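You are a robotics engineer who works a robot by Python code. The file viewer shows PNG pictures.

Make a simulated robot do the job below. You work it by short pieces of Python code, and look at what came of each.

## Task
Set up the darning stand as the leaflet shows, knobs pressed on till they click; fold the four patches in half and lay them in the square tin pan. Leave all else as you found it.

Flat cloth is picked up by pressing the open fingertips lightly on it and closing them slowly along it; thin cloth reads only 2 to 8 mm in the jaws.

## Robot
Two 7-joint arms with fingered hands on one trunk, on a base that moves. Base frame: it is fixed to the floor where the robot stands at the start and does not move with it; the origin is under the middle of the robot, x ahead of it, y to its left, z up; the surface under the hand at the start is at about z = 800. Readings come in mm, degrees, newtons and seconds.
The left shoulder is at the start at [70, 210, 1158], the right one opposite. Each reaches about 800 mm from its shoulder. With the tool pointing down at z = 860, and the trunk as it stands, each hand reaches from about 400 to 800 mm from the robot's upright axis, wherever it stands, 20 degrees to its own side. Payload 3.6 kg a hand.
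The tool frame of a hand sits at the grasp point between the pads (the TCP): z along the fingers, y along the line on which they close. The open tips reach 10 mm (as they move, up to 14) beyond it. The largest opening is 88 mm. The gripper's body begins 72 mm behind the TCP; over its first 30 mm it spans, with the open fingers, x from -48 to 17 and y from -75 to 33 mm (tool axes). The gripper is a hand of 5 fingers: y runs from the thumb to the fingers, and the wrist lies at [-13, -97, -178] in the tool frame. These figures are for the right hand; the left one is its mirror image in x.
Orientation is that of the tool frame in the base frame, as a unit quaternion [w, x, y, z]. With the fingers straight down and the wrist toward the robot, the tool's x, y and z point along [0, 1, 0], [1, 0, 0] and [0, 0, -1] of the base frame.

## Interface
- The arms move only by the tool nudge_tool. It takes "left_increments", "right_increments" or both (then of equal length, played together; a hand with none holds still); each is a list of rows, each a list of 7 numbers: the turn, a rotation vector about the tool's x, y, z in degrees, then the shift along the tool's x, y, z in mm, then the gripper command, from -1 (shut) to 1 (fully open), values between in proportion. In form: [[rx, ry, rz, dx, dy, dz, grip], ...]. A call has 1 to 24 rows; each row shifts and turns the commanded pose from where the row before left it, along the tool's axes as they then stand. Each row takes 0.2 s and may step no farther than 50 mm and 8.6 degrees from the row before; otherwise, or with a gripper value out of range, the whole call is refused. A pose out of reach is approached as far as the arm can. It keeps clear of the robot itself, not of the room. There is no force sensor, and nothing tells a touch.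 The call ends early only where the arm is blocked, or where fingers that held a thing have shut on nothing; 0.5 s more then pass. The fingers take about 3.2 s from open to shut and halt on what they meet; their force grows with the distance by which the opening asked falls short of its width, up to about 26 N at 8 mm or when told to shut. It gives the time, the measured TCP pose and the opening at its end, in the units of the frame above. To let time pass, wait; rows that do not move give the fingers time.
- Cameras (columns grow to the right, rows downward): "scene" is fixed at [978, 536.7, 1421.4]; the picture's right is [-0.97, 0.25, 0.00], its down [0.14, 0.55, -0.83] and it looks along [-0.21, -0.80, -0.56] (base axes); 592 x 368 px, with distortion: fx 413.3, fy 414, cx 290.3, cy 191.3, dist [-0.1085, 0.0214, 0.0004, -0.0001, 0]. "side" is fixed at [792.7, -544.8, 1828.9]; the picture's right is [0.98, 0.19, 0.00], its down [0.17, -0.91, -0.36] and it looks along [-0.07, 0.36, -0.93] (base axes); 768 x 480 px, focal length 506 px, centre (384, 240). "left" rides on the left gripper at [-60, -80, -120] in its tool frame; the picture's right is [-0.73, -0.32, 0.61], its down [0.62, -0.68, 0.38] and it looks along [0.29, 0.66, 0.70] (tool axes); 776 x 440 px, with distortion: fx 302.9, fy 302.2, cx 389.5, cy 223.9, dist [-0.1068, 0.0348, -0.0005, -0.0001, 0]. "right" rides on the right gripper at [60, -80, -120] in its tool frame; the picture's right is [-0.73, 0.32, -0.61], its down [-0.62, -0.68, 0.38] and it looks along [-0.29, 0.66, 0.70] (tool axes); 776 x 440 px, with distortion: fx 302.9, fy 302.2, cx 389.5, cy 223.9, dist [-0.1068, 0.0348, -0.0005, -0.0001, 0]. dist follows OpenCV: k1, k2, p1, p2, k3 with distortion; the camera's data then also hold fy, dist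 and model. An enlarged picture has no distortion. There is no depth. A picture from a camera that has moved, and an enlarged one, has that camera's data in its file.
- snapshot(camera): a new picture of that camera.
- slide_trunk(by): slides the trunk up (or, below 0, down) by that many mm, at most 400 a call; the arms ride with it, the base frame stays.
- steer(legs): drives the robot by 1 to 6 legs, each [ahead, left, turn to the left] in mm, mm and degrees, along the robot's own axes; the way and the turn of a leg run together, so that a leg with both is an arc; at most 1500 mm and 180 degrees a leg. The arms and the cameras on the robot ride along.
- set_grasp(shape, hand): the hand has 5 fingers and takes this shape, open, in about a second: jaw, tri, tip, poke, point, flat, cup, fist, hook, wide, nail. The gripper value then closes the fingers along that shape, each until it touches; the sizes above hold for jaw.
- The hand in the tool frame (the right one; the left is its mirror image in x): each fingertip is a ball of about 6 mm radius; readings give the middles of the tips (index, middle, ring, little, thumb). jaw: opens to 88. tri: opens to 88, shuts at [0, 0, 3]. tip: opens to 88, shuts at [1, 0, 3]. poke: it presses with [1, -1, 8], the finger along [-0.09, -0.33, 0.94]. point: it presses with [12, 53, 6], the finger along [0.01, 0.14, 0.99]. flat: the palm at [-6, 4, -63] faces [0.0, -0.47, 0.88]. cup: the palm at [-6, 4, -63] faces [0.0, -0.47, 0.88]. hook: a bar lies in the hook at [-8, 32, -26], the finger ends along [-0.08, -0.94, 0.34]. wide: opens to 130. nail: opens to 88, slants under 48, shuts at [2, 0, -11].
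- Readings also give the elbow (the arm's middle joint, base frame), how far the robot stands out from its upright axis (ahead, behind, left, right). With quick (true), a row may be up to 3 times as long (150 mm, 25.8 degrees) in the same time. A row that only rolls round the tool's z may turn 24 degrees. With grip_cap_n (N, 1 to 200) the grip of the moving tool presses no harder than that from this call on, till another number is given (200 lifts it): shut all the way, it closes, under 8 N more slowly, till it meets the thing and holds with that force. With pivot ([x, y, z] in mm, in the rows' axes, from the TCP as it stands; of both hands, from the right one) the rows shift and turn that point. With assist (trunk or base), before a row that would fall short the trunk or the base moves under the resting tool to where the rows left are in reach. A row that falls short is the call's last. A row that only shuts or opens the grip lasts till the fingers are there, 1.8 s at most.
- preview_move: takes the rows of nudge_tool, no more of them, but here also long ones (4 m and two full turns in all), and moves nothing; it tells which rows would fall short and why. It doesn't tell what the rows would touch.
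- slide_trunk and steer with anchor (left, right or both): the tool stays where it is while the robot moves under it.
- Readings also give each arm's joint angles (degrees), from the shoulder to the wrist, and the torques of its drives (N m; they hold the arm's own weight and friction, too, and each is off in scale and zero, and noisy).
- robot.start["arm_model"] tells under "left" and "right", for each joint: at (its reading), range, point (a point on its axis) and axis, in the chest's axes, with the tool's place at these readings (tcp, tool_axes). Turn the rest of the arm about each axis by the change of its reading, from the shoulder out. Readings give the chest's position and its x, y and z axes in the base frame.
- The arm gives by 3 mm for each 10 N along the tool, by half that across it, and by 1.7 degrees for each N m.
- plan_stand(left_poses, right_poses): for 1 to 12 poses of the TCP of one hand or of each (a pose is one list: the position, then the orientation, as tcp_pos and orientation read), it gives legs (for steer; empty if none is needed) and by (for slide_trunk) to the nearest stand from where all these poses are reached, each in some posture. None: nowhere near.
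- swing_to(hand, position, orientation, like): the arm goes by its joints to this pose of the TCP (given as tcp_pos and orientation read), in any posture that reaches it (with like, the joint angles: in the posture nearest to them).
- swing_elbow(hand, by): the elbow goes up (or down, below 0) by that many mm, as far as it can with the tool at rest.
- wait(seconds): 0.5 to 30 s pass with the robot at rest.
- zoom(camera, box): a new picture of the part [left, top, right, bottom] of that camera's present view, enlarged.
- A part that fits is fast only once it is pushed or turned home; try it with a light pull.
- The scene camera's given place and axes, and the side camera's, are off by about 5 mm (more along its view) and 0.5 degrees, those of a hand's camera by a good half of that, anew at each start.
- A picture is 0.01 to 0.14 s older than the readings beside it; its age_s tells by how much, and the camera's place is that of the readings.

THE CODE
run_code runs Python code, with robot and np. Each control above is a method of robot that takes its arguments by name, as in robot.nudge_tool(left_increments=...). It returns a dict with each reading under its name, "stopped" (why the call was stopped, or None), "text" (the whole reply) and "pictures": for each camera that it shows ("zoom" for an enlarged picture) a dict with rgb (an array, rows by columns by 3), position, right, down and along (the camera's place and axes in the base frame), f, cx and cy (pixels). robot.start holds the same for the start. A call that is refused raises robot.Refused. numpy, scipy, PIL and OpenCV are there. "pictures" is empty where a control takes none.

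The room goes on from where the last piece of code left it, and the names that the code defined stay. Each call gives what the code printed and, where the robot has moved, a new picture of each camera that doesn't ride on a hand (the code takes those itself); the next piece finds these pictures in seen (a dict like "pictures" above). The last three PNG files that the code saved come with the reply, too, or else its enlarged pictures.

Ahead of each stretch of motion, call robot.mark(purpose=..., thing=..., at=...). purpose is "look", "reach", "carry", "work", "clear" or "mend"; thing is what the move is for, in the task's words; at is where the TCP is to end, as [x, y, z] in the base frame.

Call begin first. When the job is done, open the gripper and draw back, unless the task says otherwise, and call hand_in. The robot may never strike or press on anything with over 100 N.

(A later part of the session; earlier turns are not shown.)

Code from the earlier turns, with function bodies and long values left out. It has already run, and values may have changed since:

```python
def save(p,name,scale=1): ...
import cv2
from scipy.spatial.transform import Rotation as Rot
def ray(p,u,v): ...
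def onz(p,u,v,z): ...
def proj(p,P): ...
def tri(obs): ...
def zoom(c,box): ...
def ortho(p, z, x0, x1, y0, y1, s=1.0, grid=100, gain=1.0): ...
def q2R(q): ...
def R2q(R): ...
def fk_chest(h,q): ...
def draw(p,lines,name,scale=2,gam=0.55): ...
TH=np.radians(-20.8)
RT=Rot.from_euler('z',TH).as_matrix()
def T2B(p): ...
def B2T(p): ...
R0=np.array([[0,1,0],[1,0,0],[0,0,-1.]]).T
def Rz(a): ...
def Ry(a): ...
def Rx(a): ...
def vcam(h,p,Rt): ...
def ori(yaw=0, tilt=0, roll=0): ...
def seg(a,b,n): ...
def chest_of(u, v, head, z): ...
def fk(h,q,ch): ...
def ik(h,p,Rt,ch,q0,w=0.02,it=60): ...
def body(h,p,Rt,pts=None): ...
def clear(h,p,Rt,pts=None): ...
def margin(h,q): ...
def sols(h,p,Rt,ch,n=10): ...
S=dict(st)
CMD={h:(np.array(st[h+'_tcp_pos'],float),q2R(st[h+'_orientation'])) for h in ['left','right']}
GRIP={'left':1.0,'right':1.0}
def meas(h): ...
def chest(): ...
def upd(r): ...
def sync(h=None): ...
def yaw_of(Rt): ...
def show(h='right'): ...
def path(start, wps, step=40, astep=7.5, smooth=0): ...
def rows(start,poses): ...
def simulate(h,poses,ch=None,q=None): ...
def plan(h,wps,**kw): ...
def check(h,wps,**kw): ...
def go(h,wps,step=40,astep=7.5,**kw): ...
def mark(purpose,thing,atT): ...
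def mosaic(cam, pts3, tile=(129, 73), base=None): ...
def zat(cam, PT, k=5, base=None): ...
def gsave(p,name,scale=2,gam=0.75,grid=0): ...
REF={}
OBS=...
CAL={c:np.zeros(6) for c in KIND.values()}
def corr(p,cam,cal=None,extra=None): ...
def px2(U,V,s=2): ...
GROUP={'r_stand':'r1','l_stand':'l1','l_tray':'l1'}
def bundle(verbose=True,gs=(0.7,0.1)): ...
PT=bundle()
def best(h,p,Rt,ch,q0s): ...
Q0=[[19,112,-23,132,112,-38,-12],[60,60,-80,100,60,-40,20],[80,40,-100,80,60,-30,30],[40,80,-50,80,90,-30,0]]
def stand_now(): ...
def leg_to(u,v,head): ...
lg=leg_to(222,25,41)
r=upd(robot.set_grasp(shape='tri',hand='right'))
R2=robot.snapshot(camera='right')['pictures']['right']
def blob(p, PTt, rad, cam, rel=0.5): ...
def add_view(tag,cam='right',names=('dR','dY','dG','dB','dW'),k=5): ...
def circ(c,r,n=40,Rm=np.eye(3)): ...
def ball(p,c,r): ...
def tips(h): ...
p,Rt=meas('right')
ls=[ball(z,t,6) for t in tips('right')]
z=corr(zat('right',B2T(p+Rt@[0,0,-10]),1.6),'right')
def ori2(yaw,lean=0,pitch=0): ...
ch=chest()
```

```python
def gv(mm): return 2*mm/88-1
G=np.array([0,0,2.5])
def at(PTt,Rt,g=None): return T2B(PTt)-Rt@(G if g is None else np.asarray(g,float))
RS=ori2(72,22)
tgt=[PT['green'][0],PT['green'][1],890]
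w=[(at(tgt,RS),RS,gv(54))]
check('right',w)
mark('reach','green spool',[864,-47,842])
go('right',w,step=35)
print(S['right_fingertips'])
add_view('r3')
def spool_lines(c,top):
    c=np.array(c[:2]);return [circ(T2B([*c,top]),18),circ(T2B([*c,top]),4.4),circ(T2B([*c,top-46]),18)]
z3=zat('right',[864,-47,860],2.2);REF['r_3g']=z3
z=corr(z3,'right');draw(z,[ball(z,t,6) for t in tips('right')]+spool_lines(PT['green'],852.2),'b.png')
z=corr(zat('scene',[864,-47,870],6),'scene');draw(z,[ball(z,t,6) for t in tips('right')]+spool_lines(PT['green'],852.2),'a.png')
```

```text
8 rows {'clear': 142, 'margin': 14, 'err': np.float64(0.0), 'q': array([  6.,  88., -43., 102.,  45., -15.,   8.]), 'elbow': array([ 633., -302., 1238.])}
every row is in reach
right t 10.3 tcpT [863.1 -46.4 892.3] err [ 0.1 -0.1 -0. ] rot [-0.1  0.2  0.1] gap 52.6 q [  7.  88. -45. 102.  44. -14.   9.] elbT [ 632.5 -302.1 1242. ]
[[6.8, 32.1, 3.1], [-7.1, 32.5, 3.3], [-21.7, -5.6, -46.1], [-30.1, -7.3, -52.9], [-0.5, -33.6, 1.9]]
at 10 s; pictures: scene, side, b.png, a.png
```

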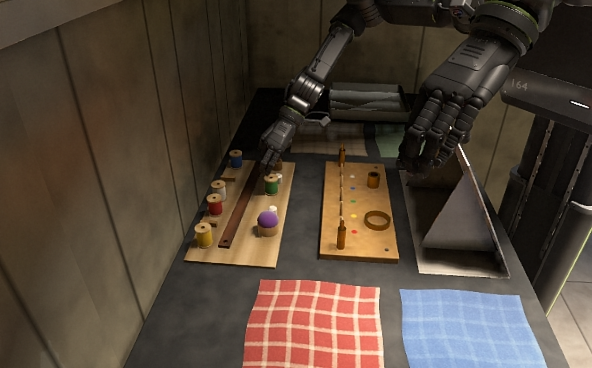

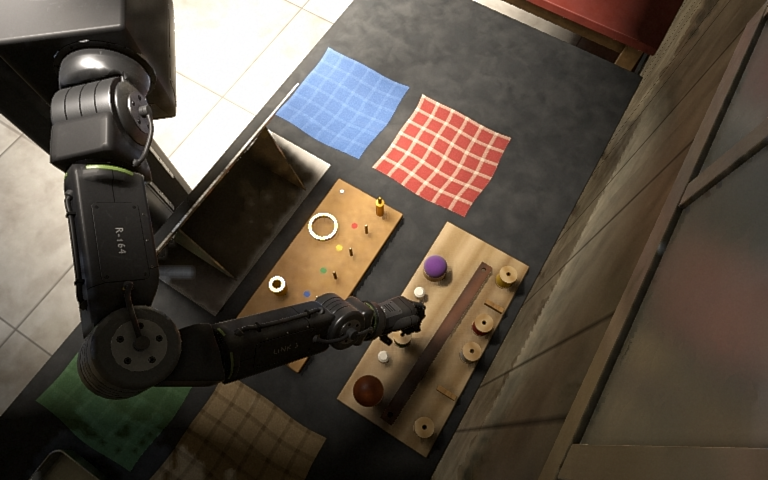

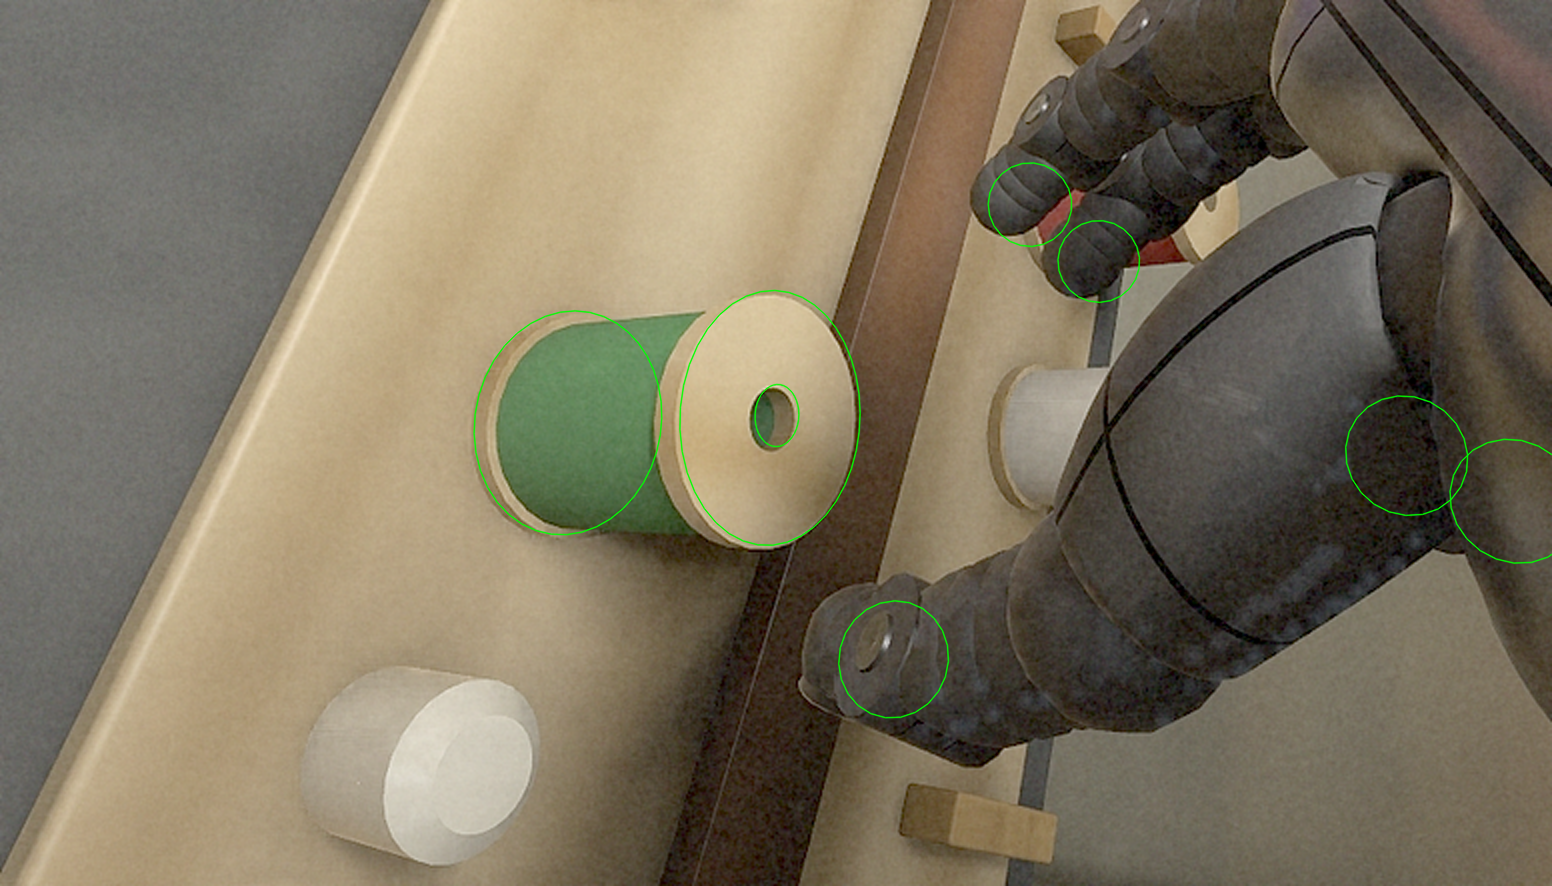

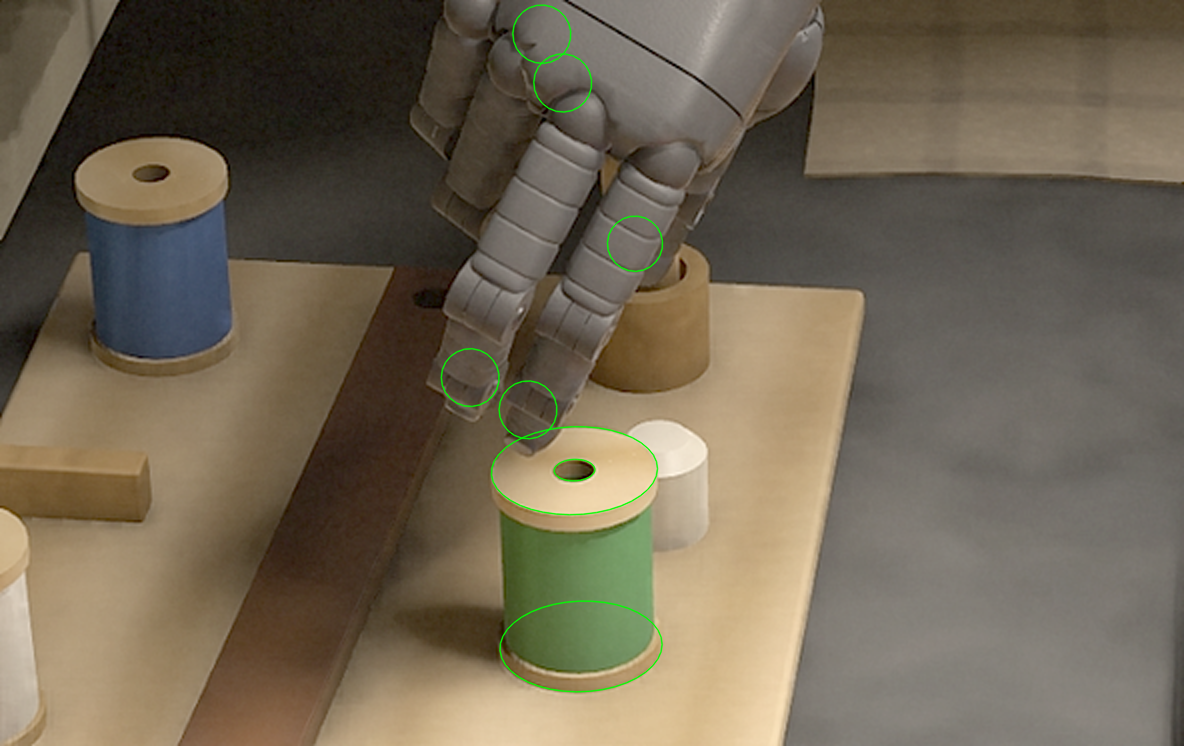

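```python
OBS['r_3g']=dict(green=(772.5,418.5),knobR=(483,774));GROUP['r_3g']='r3'
PT=bundle(False);print({c:np.round(CAL[c],2).tolist() for c in CAL},PT['green'],PT['pG'])
g=PT['green'];zg=g[2]-12
go('right',[(at([g[0],g[1],zg+12],RS),RS,gv(52),20),(at([g[0],g[1],zg],RS),RS,gv(50),8),(at([g[0],g[1],zg],RS),RS,-1)],grip_cap_n=8)
print(S['right_fingertips'])
def held_view(h='right',k=2.2,lines=(),ks=6,side=False):
    p,Rt=meas(h);c=B2T(p)+[0,0,-15]
    zh=corr(zat(h,c,k),h);draw(zh,list(lines),'b.png',gam=.7)
    zs=corr(zat('scene',c,ks),'scene');draw(zs,list(lines),'a.png',gam=.7)
    return zh,zs
zh,zs=held_view(lines=spool_lines(g,g[2]))
```

```text
{'side': [-0.63, 0.02, 1.18, 0.28, 0.02, 0.19], 'scene': [2.9, 3.17, 1.56, 0.41, 0.09, 0.45], 'right': [-0.47, -0.31, -5.2, 0.14, -0.17, 0.15], 'left': [-0.48, -3.07, 4.73, 0.03, -0.04, -0.01]} [864.  -46.8 851.7] [682.2 -11.  855.4]
right t 13.2 tcpT [863.7 -47.4 842.1] err [ 0.6 -0.9  0. ] rot [-0.1  0.2  0.1] gap 28.4 q [  6.  80. -46.  95.  40. -13.   7.] elbT [ 631.5 -293.9 1199. ]
[[7.5, 19.7, 3.1], [-8.5, 18.8, 2.5], [-20.7, -6.0, -51.1], [-30.3, -6.0, -56.4], [-0.1, -21.9, 1.8]]
at 13 s; pictures: scene, side, b.png, a.png
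```

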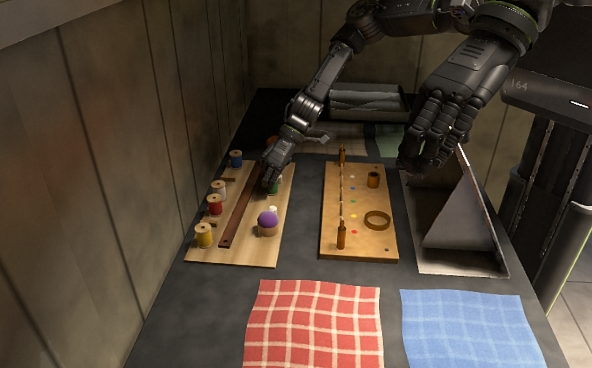

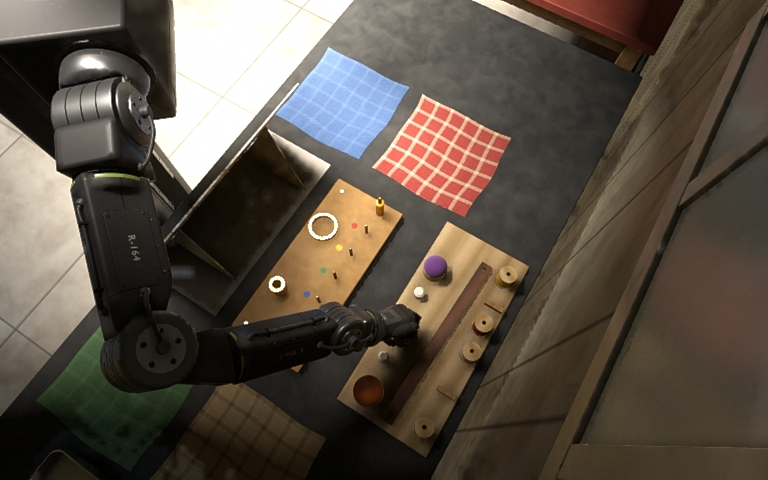

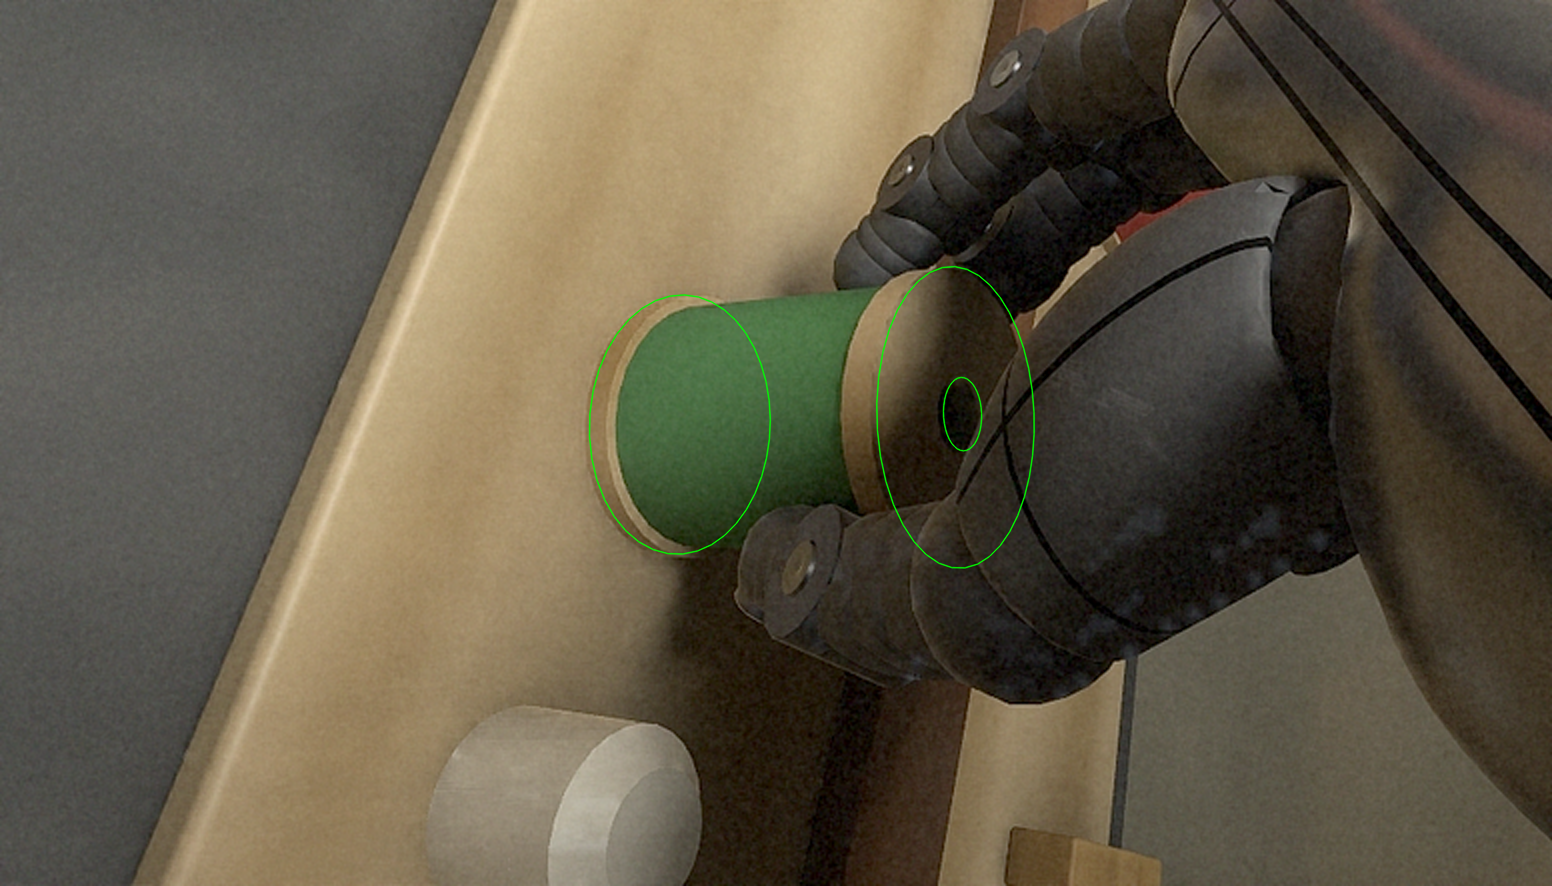

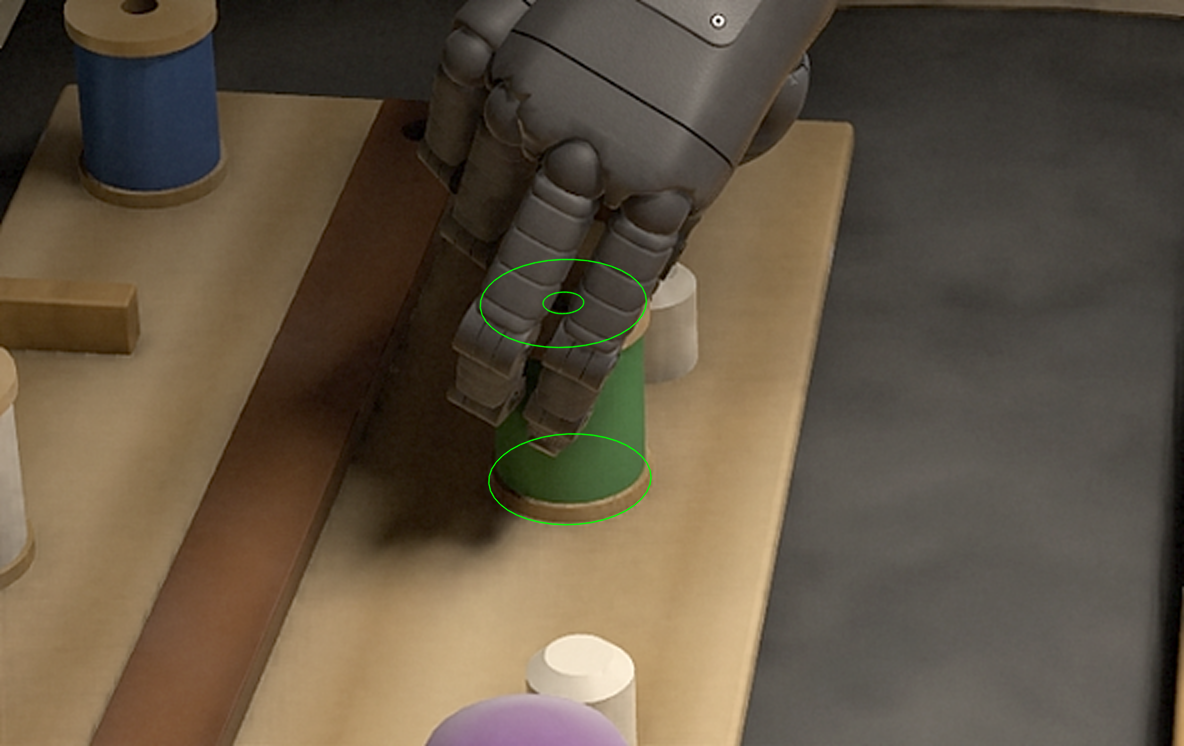

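```python
def in_tool(PTt,h='right'):
    p,Rt=meas(h);return Rt.T@(T2B(PTt)-p)
def from_tool(x,h='right'):
    p,Rt=meas(h);return B2T(p+Rt@np.asarray(x))
def curve(pts,step=35):
    # smooth curve through table-frame control points (Bezier), eased at both ends
    pts=np.array(pts,float);t=np.linspace(0,1,200)[:,None];c=[p_[None,:]+0*t for p_ in pts]
    while len(c)>1: c=[a*(1-t)+b*t for a,b in zip(c[:-1],c[1:])]
    c=c[0];s=np.r_[0,np.cumsum(np.linalg.norm(np.diff(c,axis=0),axis=1))]
    n=max(2,int(np.ceil(s[-1]*1.3/step)));x=np.arange(1,n+1)/n;e=0.45*x+0.55*(3*x*x-2*x**3)
    return np.array([np.interp(e*s[-1],s,c[:,i]) for i in range(3)]).T,e
def arc(h,ctrl,R1,g1=None,off=None,step=40,g_by=1.0,r_by=(0,1)):
    # waypoints that take tool point off along the curve, turning on the way
    off=np.zeros(3) if off is None else np.asarray(off,float);p0,Ra=CMD[h];g0=GRIP[h];g1=g0 if g1 is None else g1
    c,e=curve([B2T(p0+Ra@off)]+list(ctrl),step);rv=Rot.from_matrix(Ra.T@R1).as_rotvec();w=[]
    for x,t in zip(c,e):
        tr=np.clip((t-r_by[0])/(r_by[1]-r_by[0]),0,1)
        Rt=Ra@Rot.from_rotvec(rv*tr).as_matrix();w.append((T2B(x)-Rt@off,Rt,g0+(g1-g0)*min(1,t/g_by),49))
    return w
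BOT=in_tool([g[0],g[1],g[2]-46]);print(BOT)
pin=PT['pG']
w=arc('right',[[g[0],g[1],900],[g[0]-30,g[1],910],[pin[0],pin[1],905],[pin[0],pin[1],pin[2]+5]],RS,off=BOT)
for a in w: print(B2T(a[0]+a[1]@BOT))
check('right',w)
mark('carry','green spool',B2T(at([pin[0],pin[1],816],RS,BOT)))
go('right',w)
def pin_lines(pin): return [(circ(T2B(pin),1.5),(255,0,0)),(circ(T2B([pin[0],pin[1],pin[2]-39.6]),3.2),(255,0,0))]
b=from_tool(BOT);print(b-pin)
zh,zs=held_view(k=2.0,lines=spool_lines(b,b[2]+46)+pin_lines(pin))
```

```text
[13.4  0.7 33.8]
[863.1 -46.  823.6]
[859.3 -45.9 849.4]
[844.  -44.1 877.1]
[813.2 -38.9 893.4]
[777.5 -31.9 897.8]
[742.8 -24.6 895.3]
[712.4 -17.9 887.9]
[690.  -12.8 875.8]
[682.2 -11.  860.4]
9 rows {'clear': 74, 'margin': 6, 'err': np.float64(0.0), 'q': array([ 10.,  92., -65., 137., -12., -43.,  62.]), 'elbow': array([ 627., -309., 1254.])}
every row is in reach
right t 15.6 tcpT [681.5 -12.3 897. ] err [-0.3 -0.7  0.2] rot [-0.2  0.1 -0. ] gap 28.4 q [ 12.  92. -68. 137. -12. -43.  62.] elbT [ 625.9 -310.  1256. ]
[-0.3 -0.8  5.2]
at 16 s; pictures: scene, side, b.png, a.png
```

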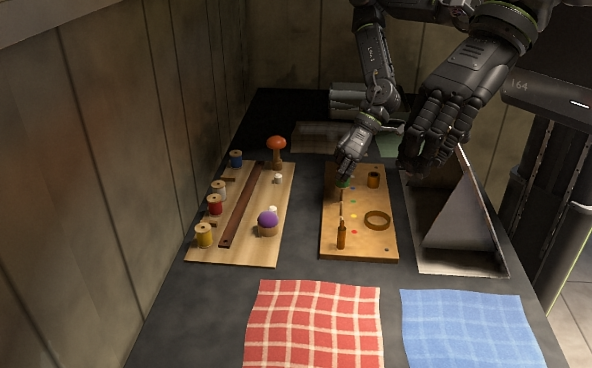

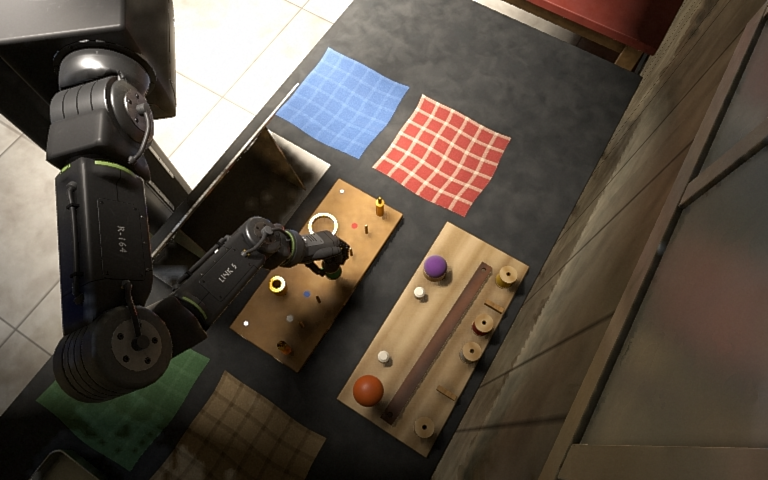

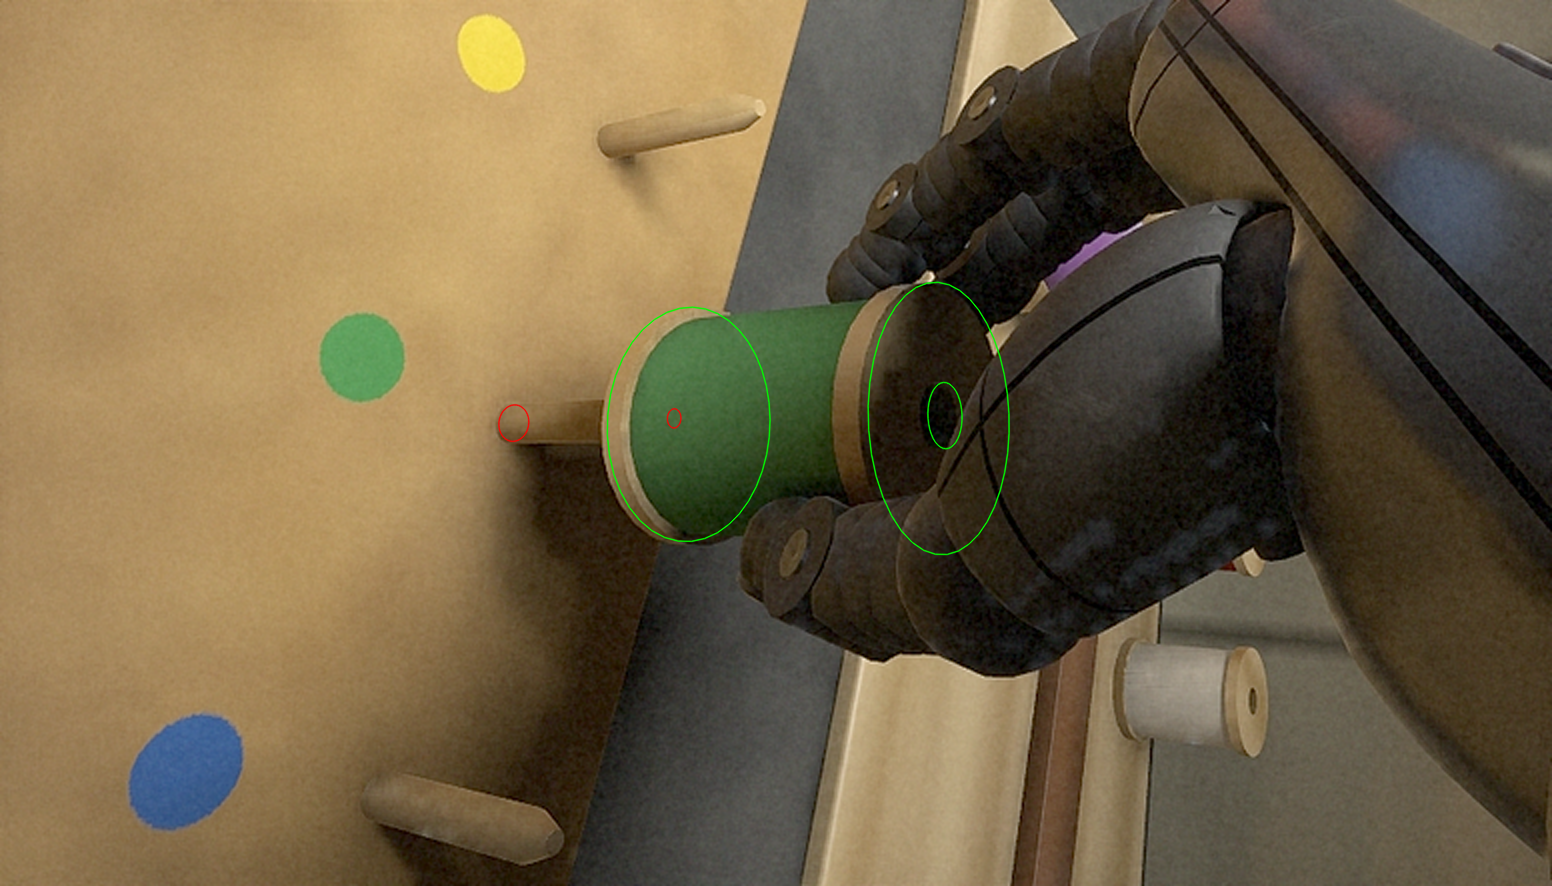

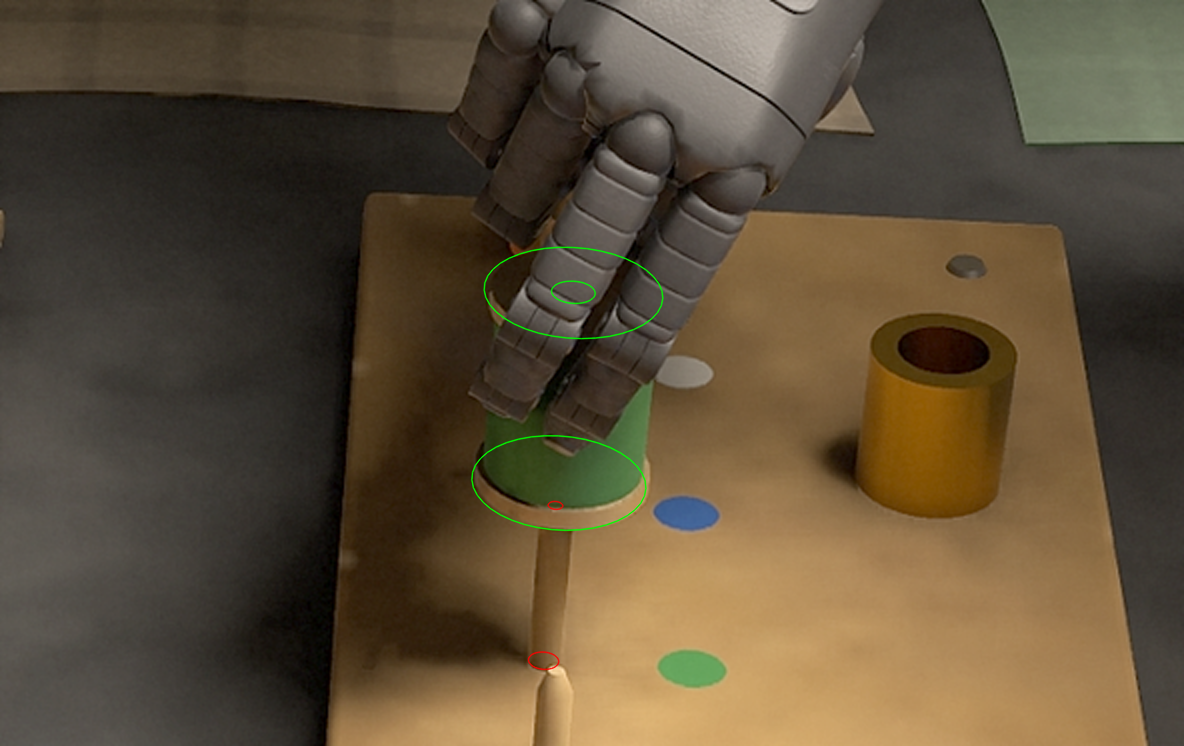

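```python
def rel(h,dT,g=None,step=40):
    return (CMD[h][0]+T2B(dT),CMD[h][1],GRIP[h] if g is None else g,step)
ZB=PT['dG'][2];print(ZB)
dz=b[2]-ZB-0.3
go('right',[rel('right',[0.8,1.1,-3],step=5),rel('right',[0.8,1.1,-12],step=5),rel('right',[0.8,1.1,-dz+5],step=10),rel('right',[0.8,1.1,-dz],step=5)])
b=from_tool(BOT);print(b-pin,b)
zh,zs=held_view(k=2.0,lines=spool_lines(pin,ZB+46))
```

```text
815.8458698182245
right t 17.4 tcpT [682.3 -10.9 852.7] err [-0.3 -0.5  0.4] rot [-0.2  0.1 -0. ] gap 28.4 q [ 10.  85. -69. 130. -17. -42.  63.] elbT [ 627.5 -302.9 1218. ]
[  0.4   0.5 -39.1] [682.6 -10.4 816.3]
at 17 s; pictures: scene, side, b.png, a.png
```

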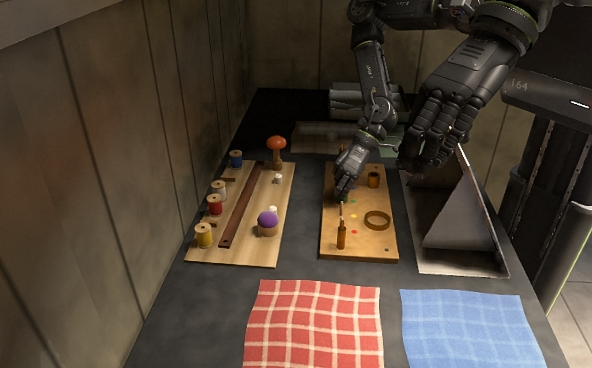

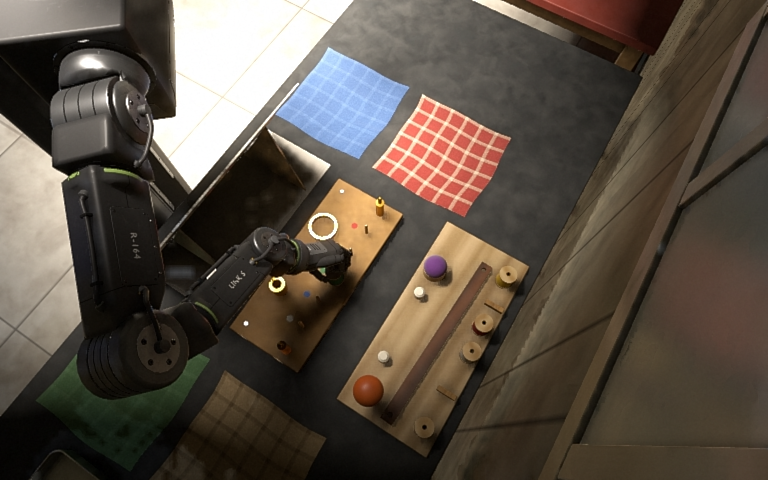

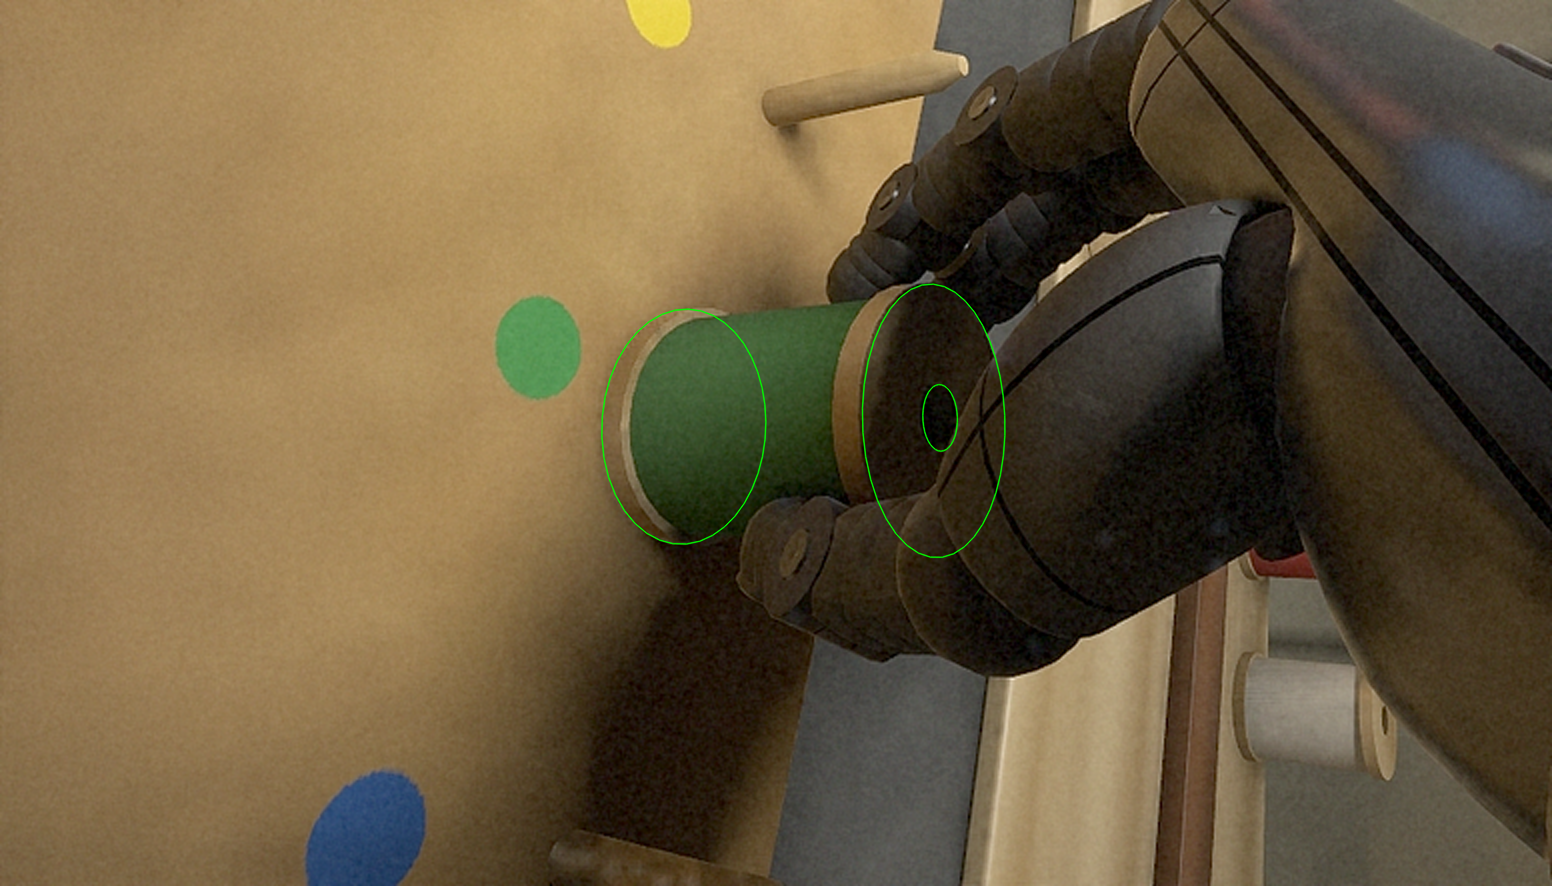

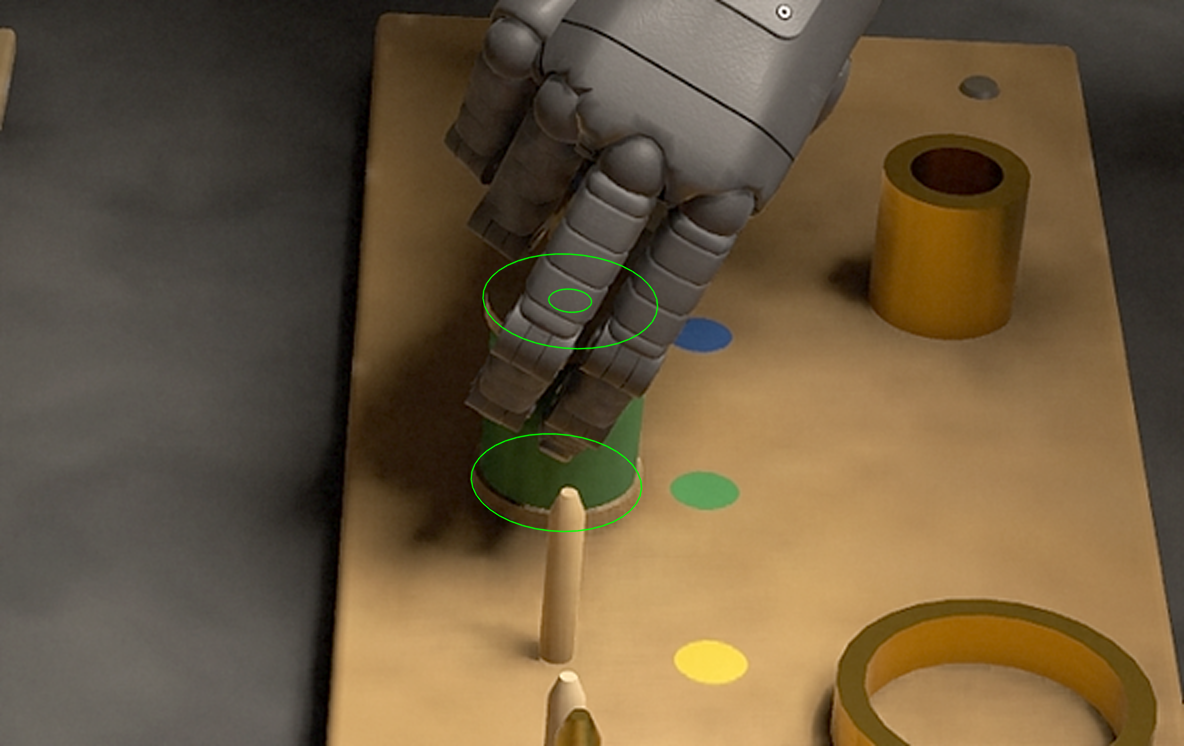

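```python
def on_tool_x(p,U,V,x,h='right'):
    tp,Rt=meas(h);o=Rt.T@(p['position']-tp);d=Rt.T@ray(p,*px2(U,V))[0];return o+d*(x-o[0])/d[0]
print('DIP',on_tool_x(zh,885,200,13),'PIP',on_tool_x(zh,985,100,13),'tip',on_tool_x(zh,858,278,7))
print('thumb IP',on_tool_x(zh,795,552,7),'thumb outer',on_tool_x(zh,885,660,0),on_tool_x(zh,1010,675,0),on_tool_x(zh,740,580,0))
ch=chest();q=np.array(S['right_joint angles'])
for yaw,lean in [(50,22),(60,22),(72,22),(90,22),(100,22)]:
    print(yaw,lean)
    for n in ['pR','pY','pB','pW']:
        for z in (850,896):
            pt=[*PT[n][:2],z];qq,e=ik('right',at(pt,ori2(yaw,lean)),ori2(yaw,lean),ch,q)
            print('  ',n,z,qq.round(),round(e,3),round(clear('right',at(pt,ori2(yaw,lean)),ori2(yaw,lean),fk('right',qq,ch)[2])),end='')
        print()
```

```text
DIP [13.  34.9  3.4] PIP [ 13.   46.3 -16. ] tip [ 7.  28.  14.3]
thumb IP [  7.  -26.3  -5.6] thumb outer [ -0.  -37.9 -21.4] [  0.  -41.7 -42.2] [ -0.  -21.   22.4]
50 22
   pR 850 [ 20.  54. -63. 123.  -2. -78.  54.] 0.0 58   pR 896 [  70.   58. -115.  130.   11.  -80.   79.] 0.0 52
   pY 850 [ 15.  66. -65. 129.  -5. -72.  61.] 0.0 58   pY 896 [ 18.  70. -63. 136.   1. -76.  59.] 0.0 52
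   pB 850 [  5.  88. -71. 132. -20. -58.  83.] 0.0 57   pB 896 [  6.  96. -69. 140. -15. -58.  82.] 0.0 51
   pW 850 [  0.  96. -75. 130. -33. -53.  98.] 0.0 57   pW 896 [  2. 105. -76. 138. -31. -52.  99.] 0.0 51
60 22
   pR 850 [ 20.  58. -64. 124.  -1. -68.  49.] 0.0 66   pR 896 [ 23.  62. -62. 131.   5. -73.  47.] 0.0 60
   pY 850 [ 14.  70. -65. 129.  -5. -62.  56.] 0.0 65   pY 896 [ 18.  75. -63. 136.   1. -65.  54.] 0.0 60
   pB 850 [  4.  91. -71. 131. -26. -48.  82.] 0.0 64   pB 896 [  5.  99. -70. 138. -22. -48.  82.] 0.0 59
   pW 850 [  0.  98. -77. 128. -42. -45.  99.] 0.0 60   pW 896 [  3. 107. -78. 135. -41. -44. 100.] 0.0 59
72 22
   pR 850 [ 20.  63. -65. 124.   1. -56.  41.] 0.0 79   pR 896 [ 23.  67. -63. 131.   8. -61.  39.] 0.0 74
   pY 850 [ 15.  74. -66. 128.  -5. -49.  50.] 0.0 79   pY 896 [ 18.  80. -64. 136.   2. -52.  47.] 0.0 74
   pB 850 [  4.  94. -72. 128. -35. -37.  82.] 0.0 65   pB 896 [  6. 102. -72. 136. -32. -37.  82.] 0.0 73
   pW 850 [  2. 100. -80. 124. -56. -37. 103.] 0.0 75   pW 896 [  7. 109. -82. 132. -55. -35. 104.] 0.0 73
90 22
   pR 850 [ 24.  68. -69. 122.   9. -38.  25.] 0.0 99   pR 896 [ 27.  73. -66. 129.  17. -42.  22.] 0.0 99
   pY 850 [ 18.  79. -69. 125.  -1. -30.  36.] 0.0 102   pY 896 [ 19.  85. -66. 132.   8. -32.  31.] 0.0 99
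   pB 850 [  9.  96. -77. 123. -56. -21.  90.] 0.0 85   pB 896 [ 17. 104. -81. 131. -51. -18.  87.] 0.0 98
   pW 850 [ 11. 101. -86. 119. -86. -25. 119.] 0.0 101   pW 896 [ 25. 110. -95. 126. -91. -19. 123.] 0.0 98
100 22
   pR 850 [ 30.  71. -74. 120.  18. -29.  13.] 0.0 109   pR 896 [ 31.  75. -70. 127.  27. -33.   8.] 0.0 112
   pY 850 [ 22.  81. -73. 122.   8. -20.  22.] 0.0 117   pY 896 [ 21.  87. -66. 130.  19. -23.  14.] 0.0 112
   pB 850 [ 16.  97. -82. 120. -81. -13. 107.] 0.0 103   pB 896 [ 37. 105. -96. 127. -75.  -5. 103.] 0.0 111
   pW 850 [  14.  101.  -87.  115. -112.  -21.  136.] 0.0 117   pW 896 [  20.  110.  -90.  122. -120.  -18.  146.] 0.0 112
at 17 s; pictures: none, as the robot has not moved
```

```python
RP=ori2(65,22)
def gpos(h='right'): return B2T(CMD[h][0]+CMD[h][1]@G)
def release(thing,mm=42,up=20,h='right'):
    mark('clear',thing,B2T(CMD[h][0])+[0,0,up])
    return go(h,[rel(h,[0,0,0],gv(mm))])
def fetch_spool(n,Rg=RS):
    s=PT[n];zg=s[2]-12;a=gpos()
    w=arc('right',[[a[0],a[1],935],[a[0]+20,a[1],940],[s[0]-10,s[1],935],[s[0],s[1],925],[s[0],s[1],zg+22]],Rg,gv(50),off=G,r_by=(0.12,0.8))
    w+=[(at([s[0],s[1],zg+8],Rg),Rg,gv(49),14),(at([s[0],s[1],zg],Rg),Rg,gv(48),8)]
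    print([B2T(x[0]+x[1]@G).round().tolist() for x in w])
    sim=simulate('right',plan('right',w));print(sim)
    pv=robot.preview_move(right_increments=rows(CMD['right'],plan('right',w)))['text'];print(pv.split('\n')[0])
    assert sim['clear']>25 and pv.startswith('every row')
    mark('reach',n+' spool',B2T(w[-1][0]))
    go('right',w+[(w[-1][0],Rg,-1)],grip_cap_n=8)
    print(S['right_fingertips'])
    return held_view(lines=spool_lines(s,s[2]))
release('green spool')
zh,zs=fetch_spool('yellow')
```

```text
right t 19.1 tcpT [682.2 -11.  852.7] err [-0.4 -0.5  0.4] rot [-0.2  0.1 -0. ] gap 41.4 q [ 10.  85. -69. 130. -17. -42.  63.] elbT [ 627.5 -302.9 1218. ]
[[684.0, -11.0, 866.0], [688.0, -9.0, 887.0], [703.0, -1.0, 907.0], [726.0, 12.0, 919.0], [754.0, 29.0, 925.0], [784.0, 47.0, 929.0], [815.0, 66.0, 930.0], [846.0, 85.0, 930.0], [877.0, 104.0, 928.0], [906.0, 122.0, 925.0], [934.0, 140.0, 920.0], [958.0, 155.0, 912.0], [977.0, 166.0, 897.0], [984.0, 169.0, 878.0], [984.0, 170.0, 862.0], [984.0, 170.0, 848.0], [984.0, 170.0, 840.0]]
{'clear': 77, 'margin': 8, 'err': np.float64(0.0), 'q': array([ 51.,  36., -57.,  41.,  69., -30., -42.]), 'elbow': array([ 680.,  -66., 1115.])}
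every row is in reach
right t 25.2 tcpT [984.1 169.6 841. ] err [ 0.5 -0.4 -1.1] rot [-0.2  0.1 -0. ] gap 28.4 q [ 50.  37. -57.  43.  68. -30. -40.] elbT [ 679.6  -71.3 1115. ]
[[6.6, 18.8, 3.1], [-7.3, 19.3, 3.2], [-21.1, -4.8, -53.7], [-31.3, -6.5, -58.2], [-0.1, -21.3, 1.8]]
at 25 s; pictures: scene, side, b.png, a.png
```

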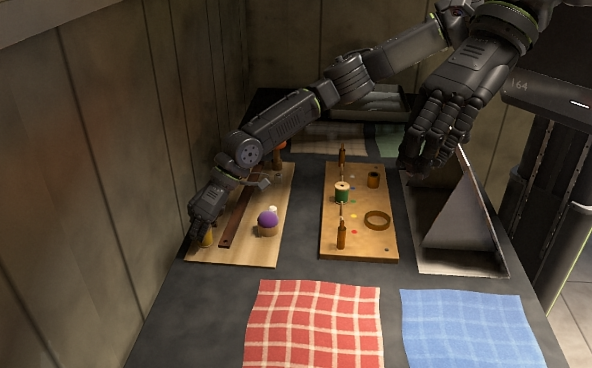

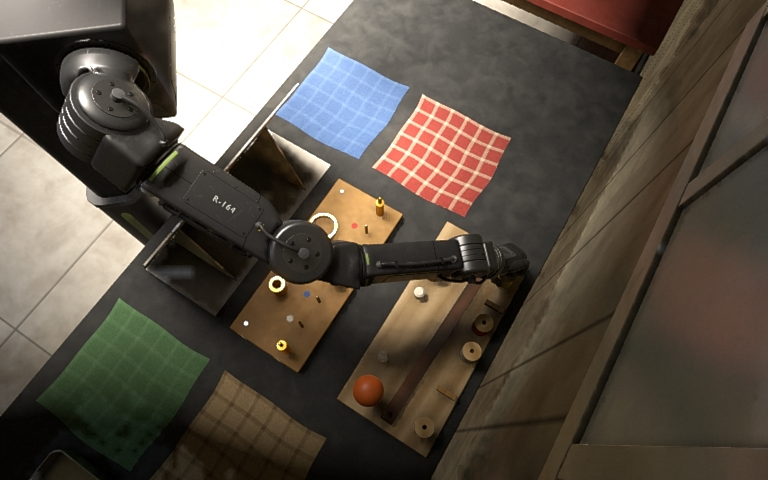

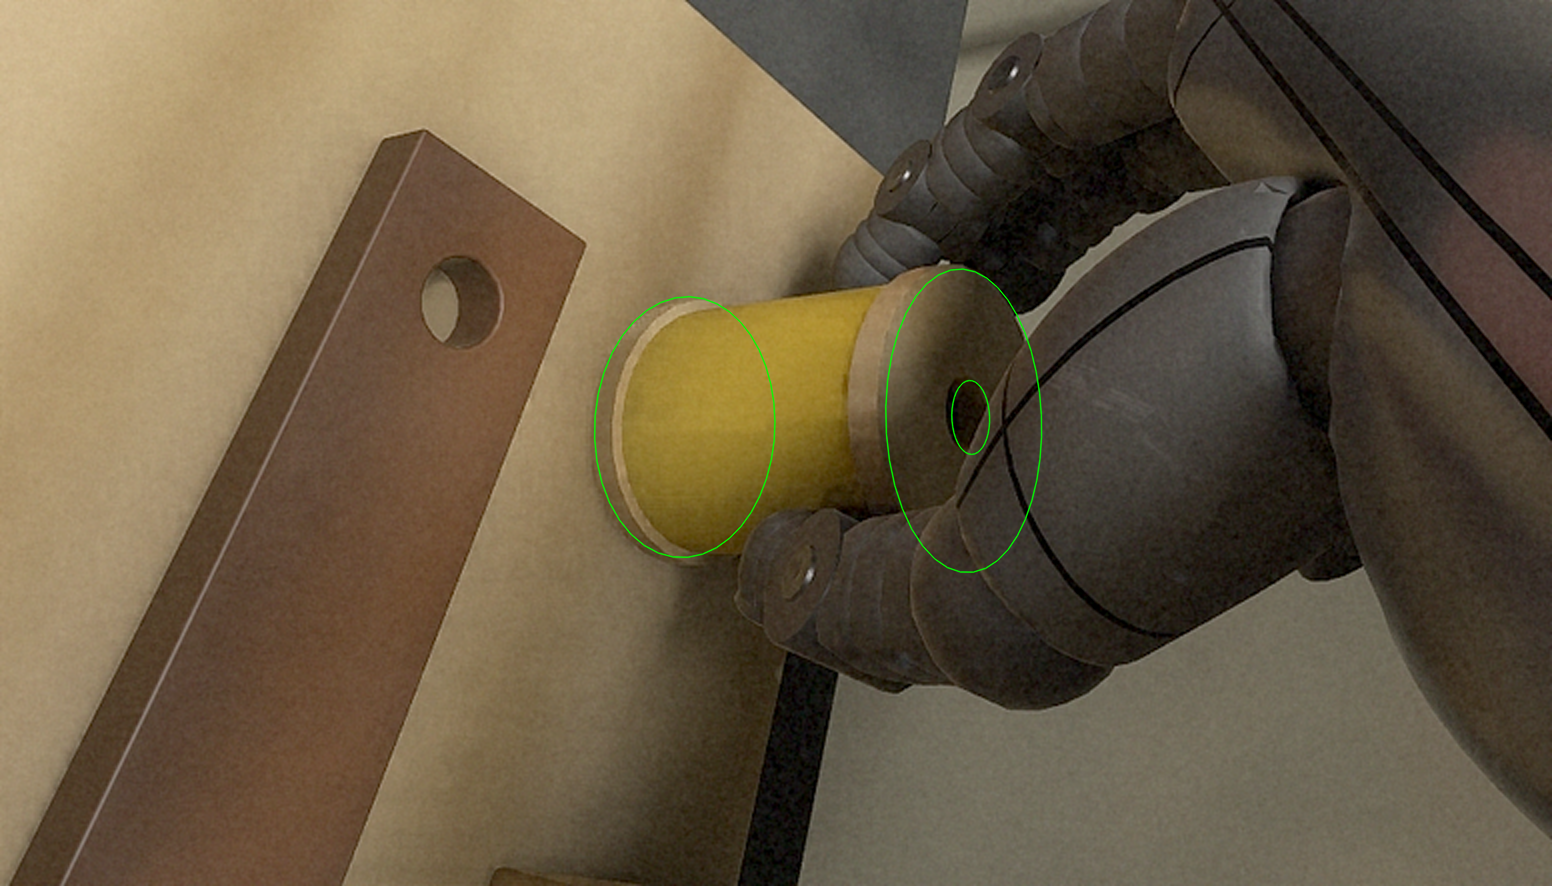

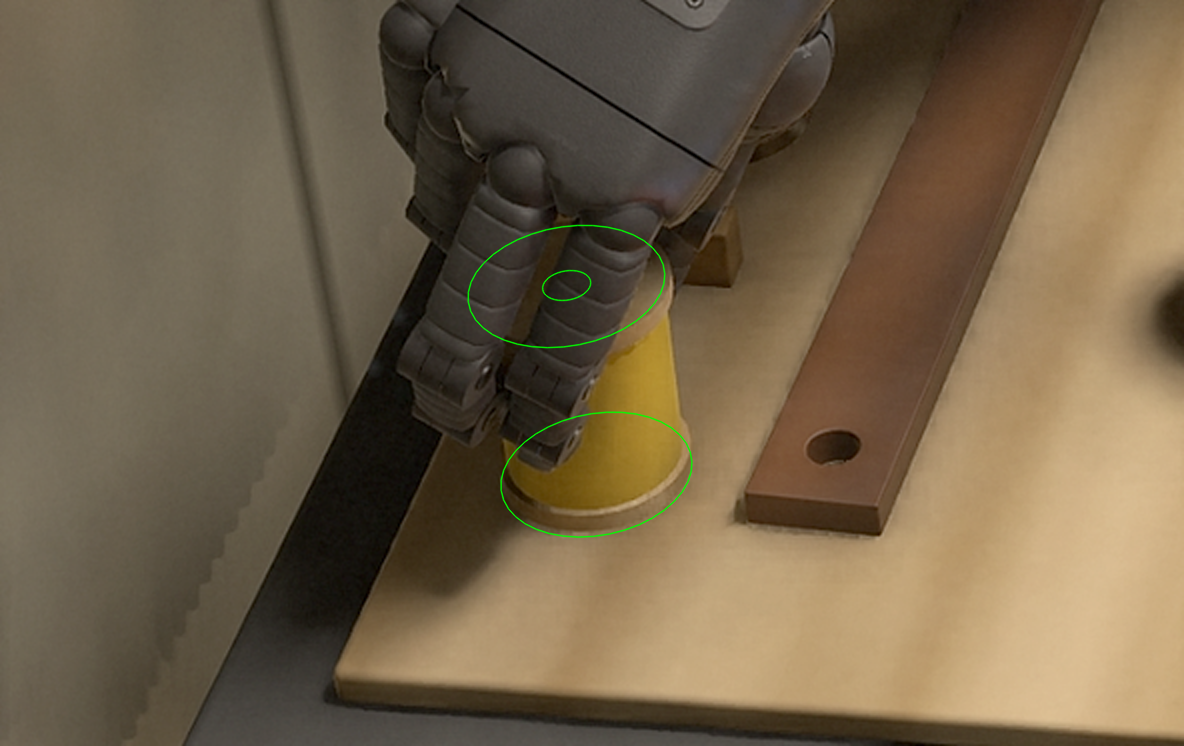

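```python
def carry_spool(n,pn,Rp=RP,ctrl=None):
    global BOT,pin
    s=PT[n];pin=PT[pn];BOT=in_tool([s[0],s[1],s[2]-46])
    w=arc('right',ctrl or [[s[0],s[1],900],[s[0]-10,s[1],915],[pin[0]+20,pin[1],905],[pin[0],pin[1],900],[pin[0]+.6,pin[1]+.8,pin[2]+5]],Rp,off=BOT,r_by=(0.1,0.9))
    print([B2T(x[0]+x[1]@BOT).round().tolist() for x in w])
    sim=simulate('right',plan('right',w));print(sim)
    pv=robot.preview_move(right_increments=rows(CMD['right'],plan('right',w)))['text'];print(pv.split('\n')[0])
    assert sim['clear']>25 and pv.startswith('every row')
    mark('carry',n+' spool',B2T(at([pin[0],pin[1],ZB],Rp,BOT)))
    go('right',w)
    b=from_tool(BOT);print('bottom - pin',b-pin)
    return held_view(k=2.0,lines=spool_lines([pin[0],pin[1]],b[2]+46)+pin_lines(pin))
def seat_spool(du,dv):
    b=from_tool(BOT);dz=b[2]-ZB
    go('right',[rel('right',[du,dv,-3],step=5),rel('right',[du,dv,-12],step=5),rel('right',[du,dv,-dz+5],step=10),rel('right',[du,dv,-dz],step=5)])
    b=from_tool(BOT);print('bottom',b)
    return held_view(k=2.0,lines=spool_lines(pin,ZB+46))
zh,zs=carry_spool('yellow','pY')
```

```text
[[984.0, 170.0, 824.0], [980.0, 169.0, 848.0], [966.0, 163.0, 873.0], [938.0, 152.0, 888.0], [905.0, 138.0, 896.0], [870.0, 123.0, 901.0], [834.0, 108.0, 902.0], [798.0, 94.0, 902.0], [764.0, 80.0, 900.0], [733.0, 67.0, 896.0], [706.0, 57.0, 890.0], [687.0, 51.0, 877.0], [683.0, 50.0, 860.0]]
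{'clear': 66, 'margin': 6, 'err': np.float64(0.0), 'q': array([ 14.,  76., -60., 136.,   1., -60.,  51.]), 'elbow': array([ 635., -281., 1178.])}
every row is in reach
right t 29.1 tcpT [683.1  49.4 895.9] err [ 0.5 -0.4  0.3] rot [0.1 0.2 0.3] gap 28.4 q [ 12.  76. -58. 136.   1. -59.  50.] elbT [ 632.1 -284.1 1178. ]
bottom - pin [0.9 0.5 5.3]
at 29 s; pictures: scene, side, b.png, a.png
```

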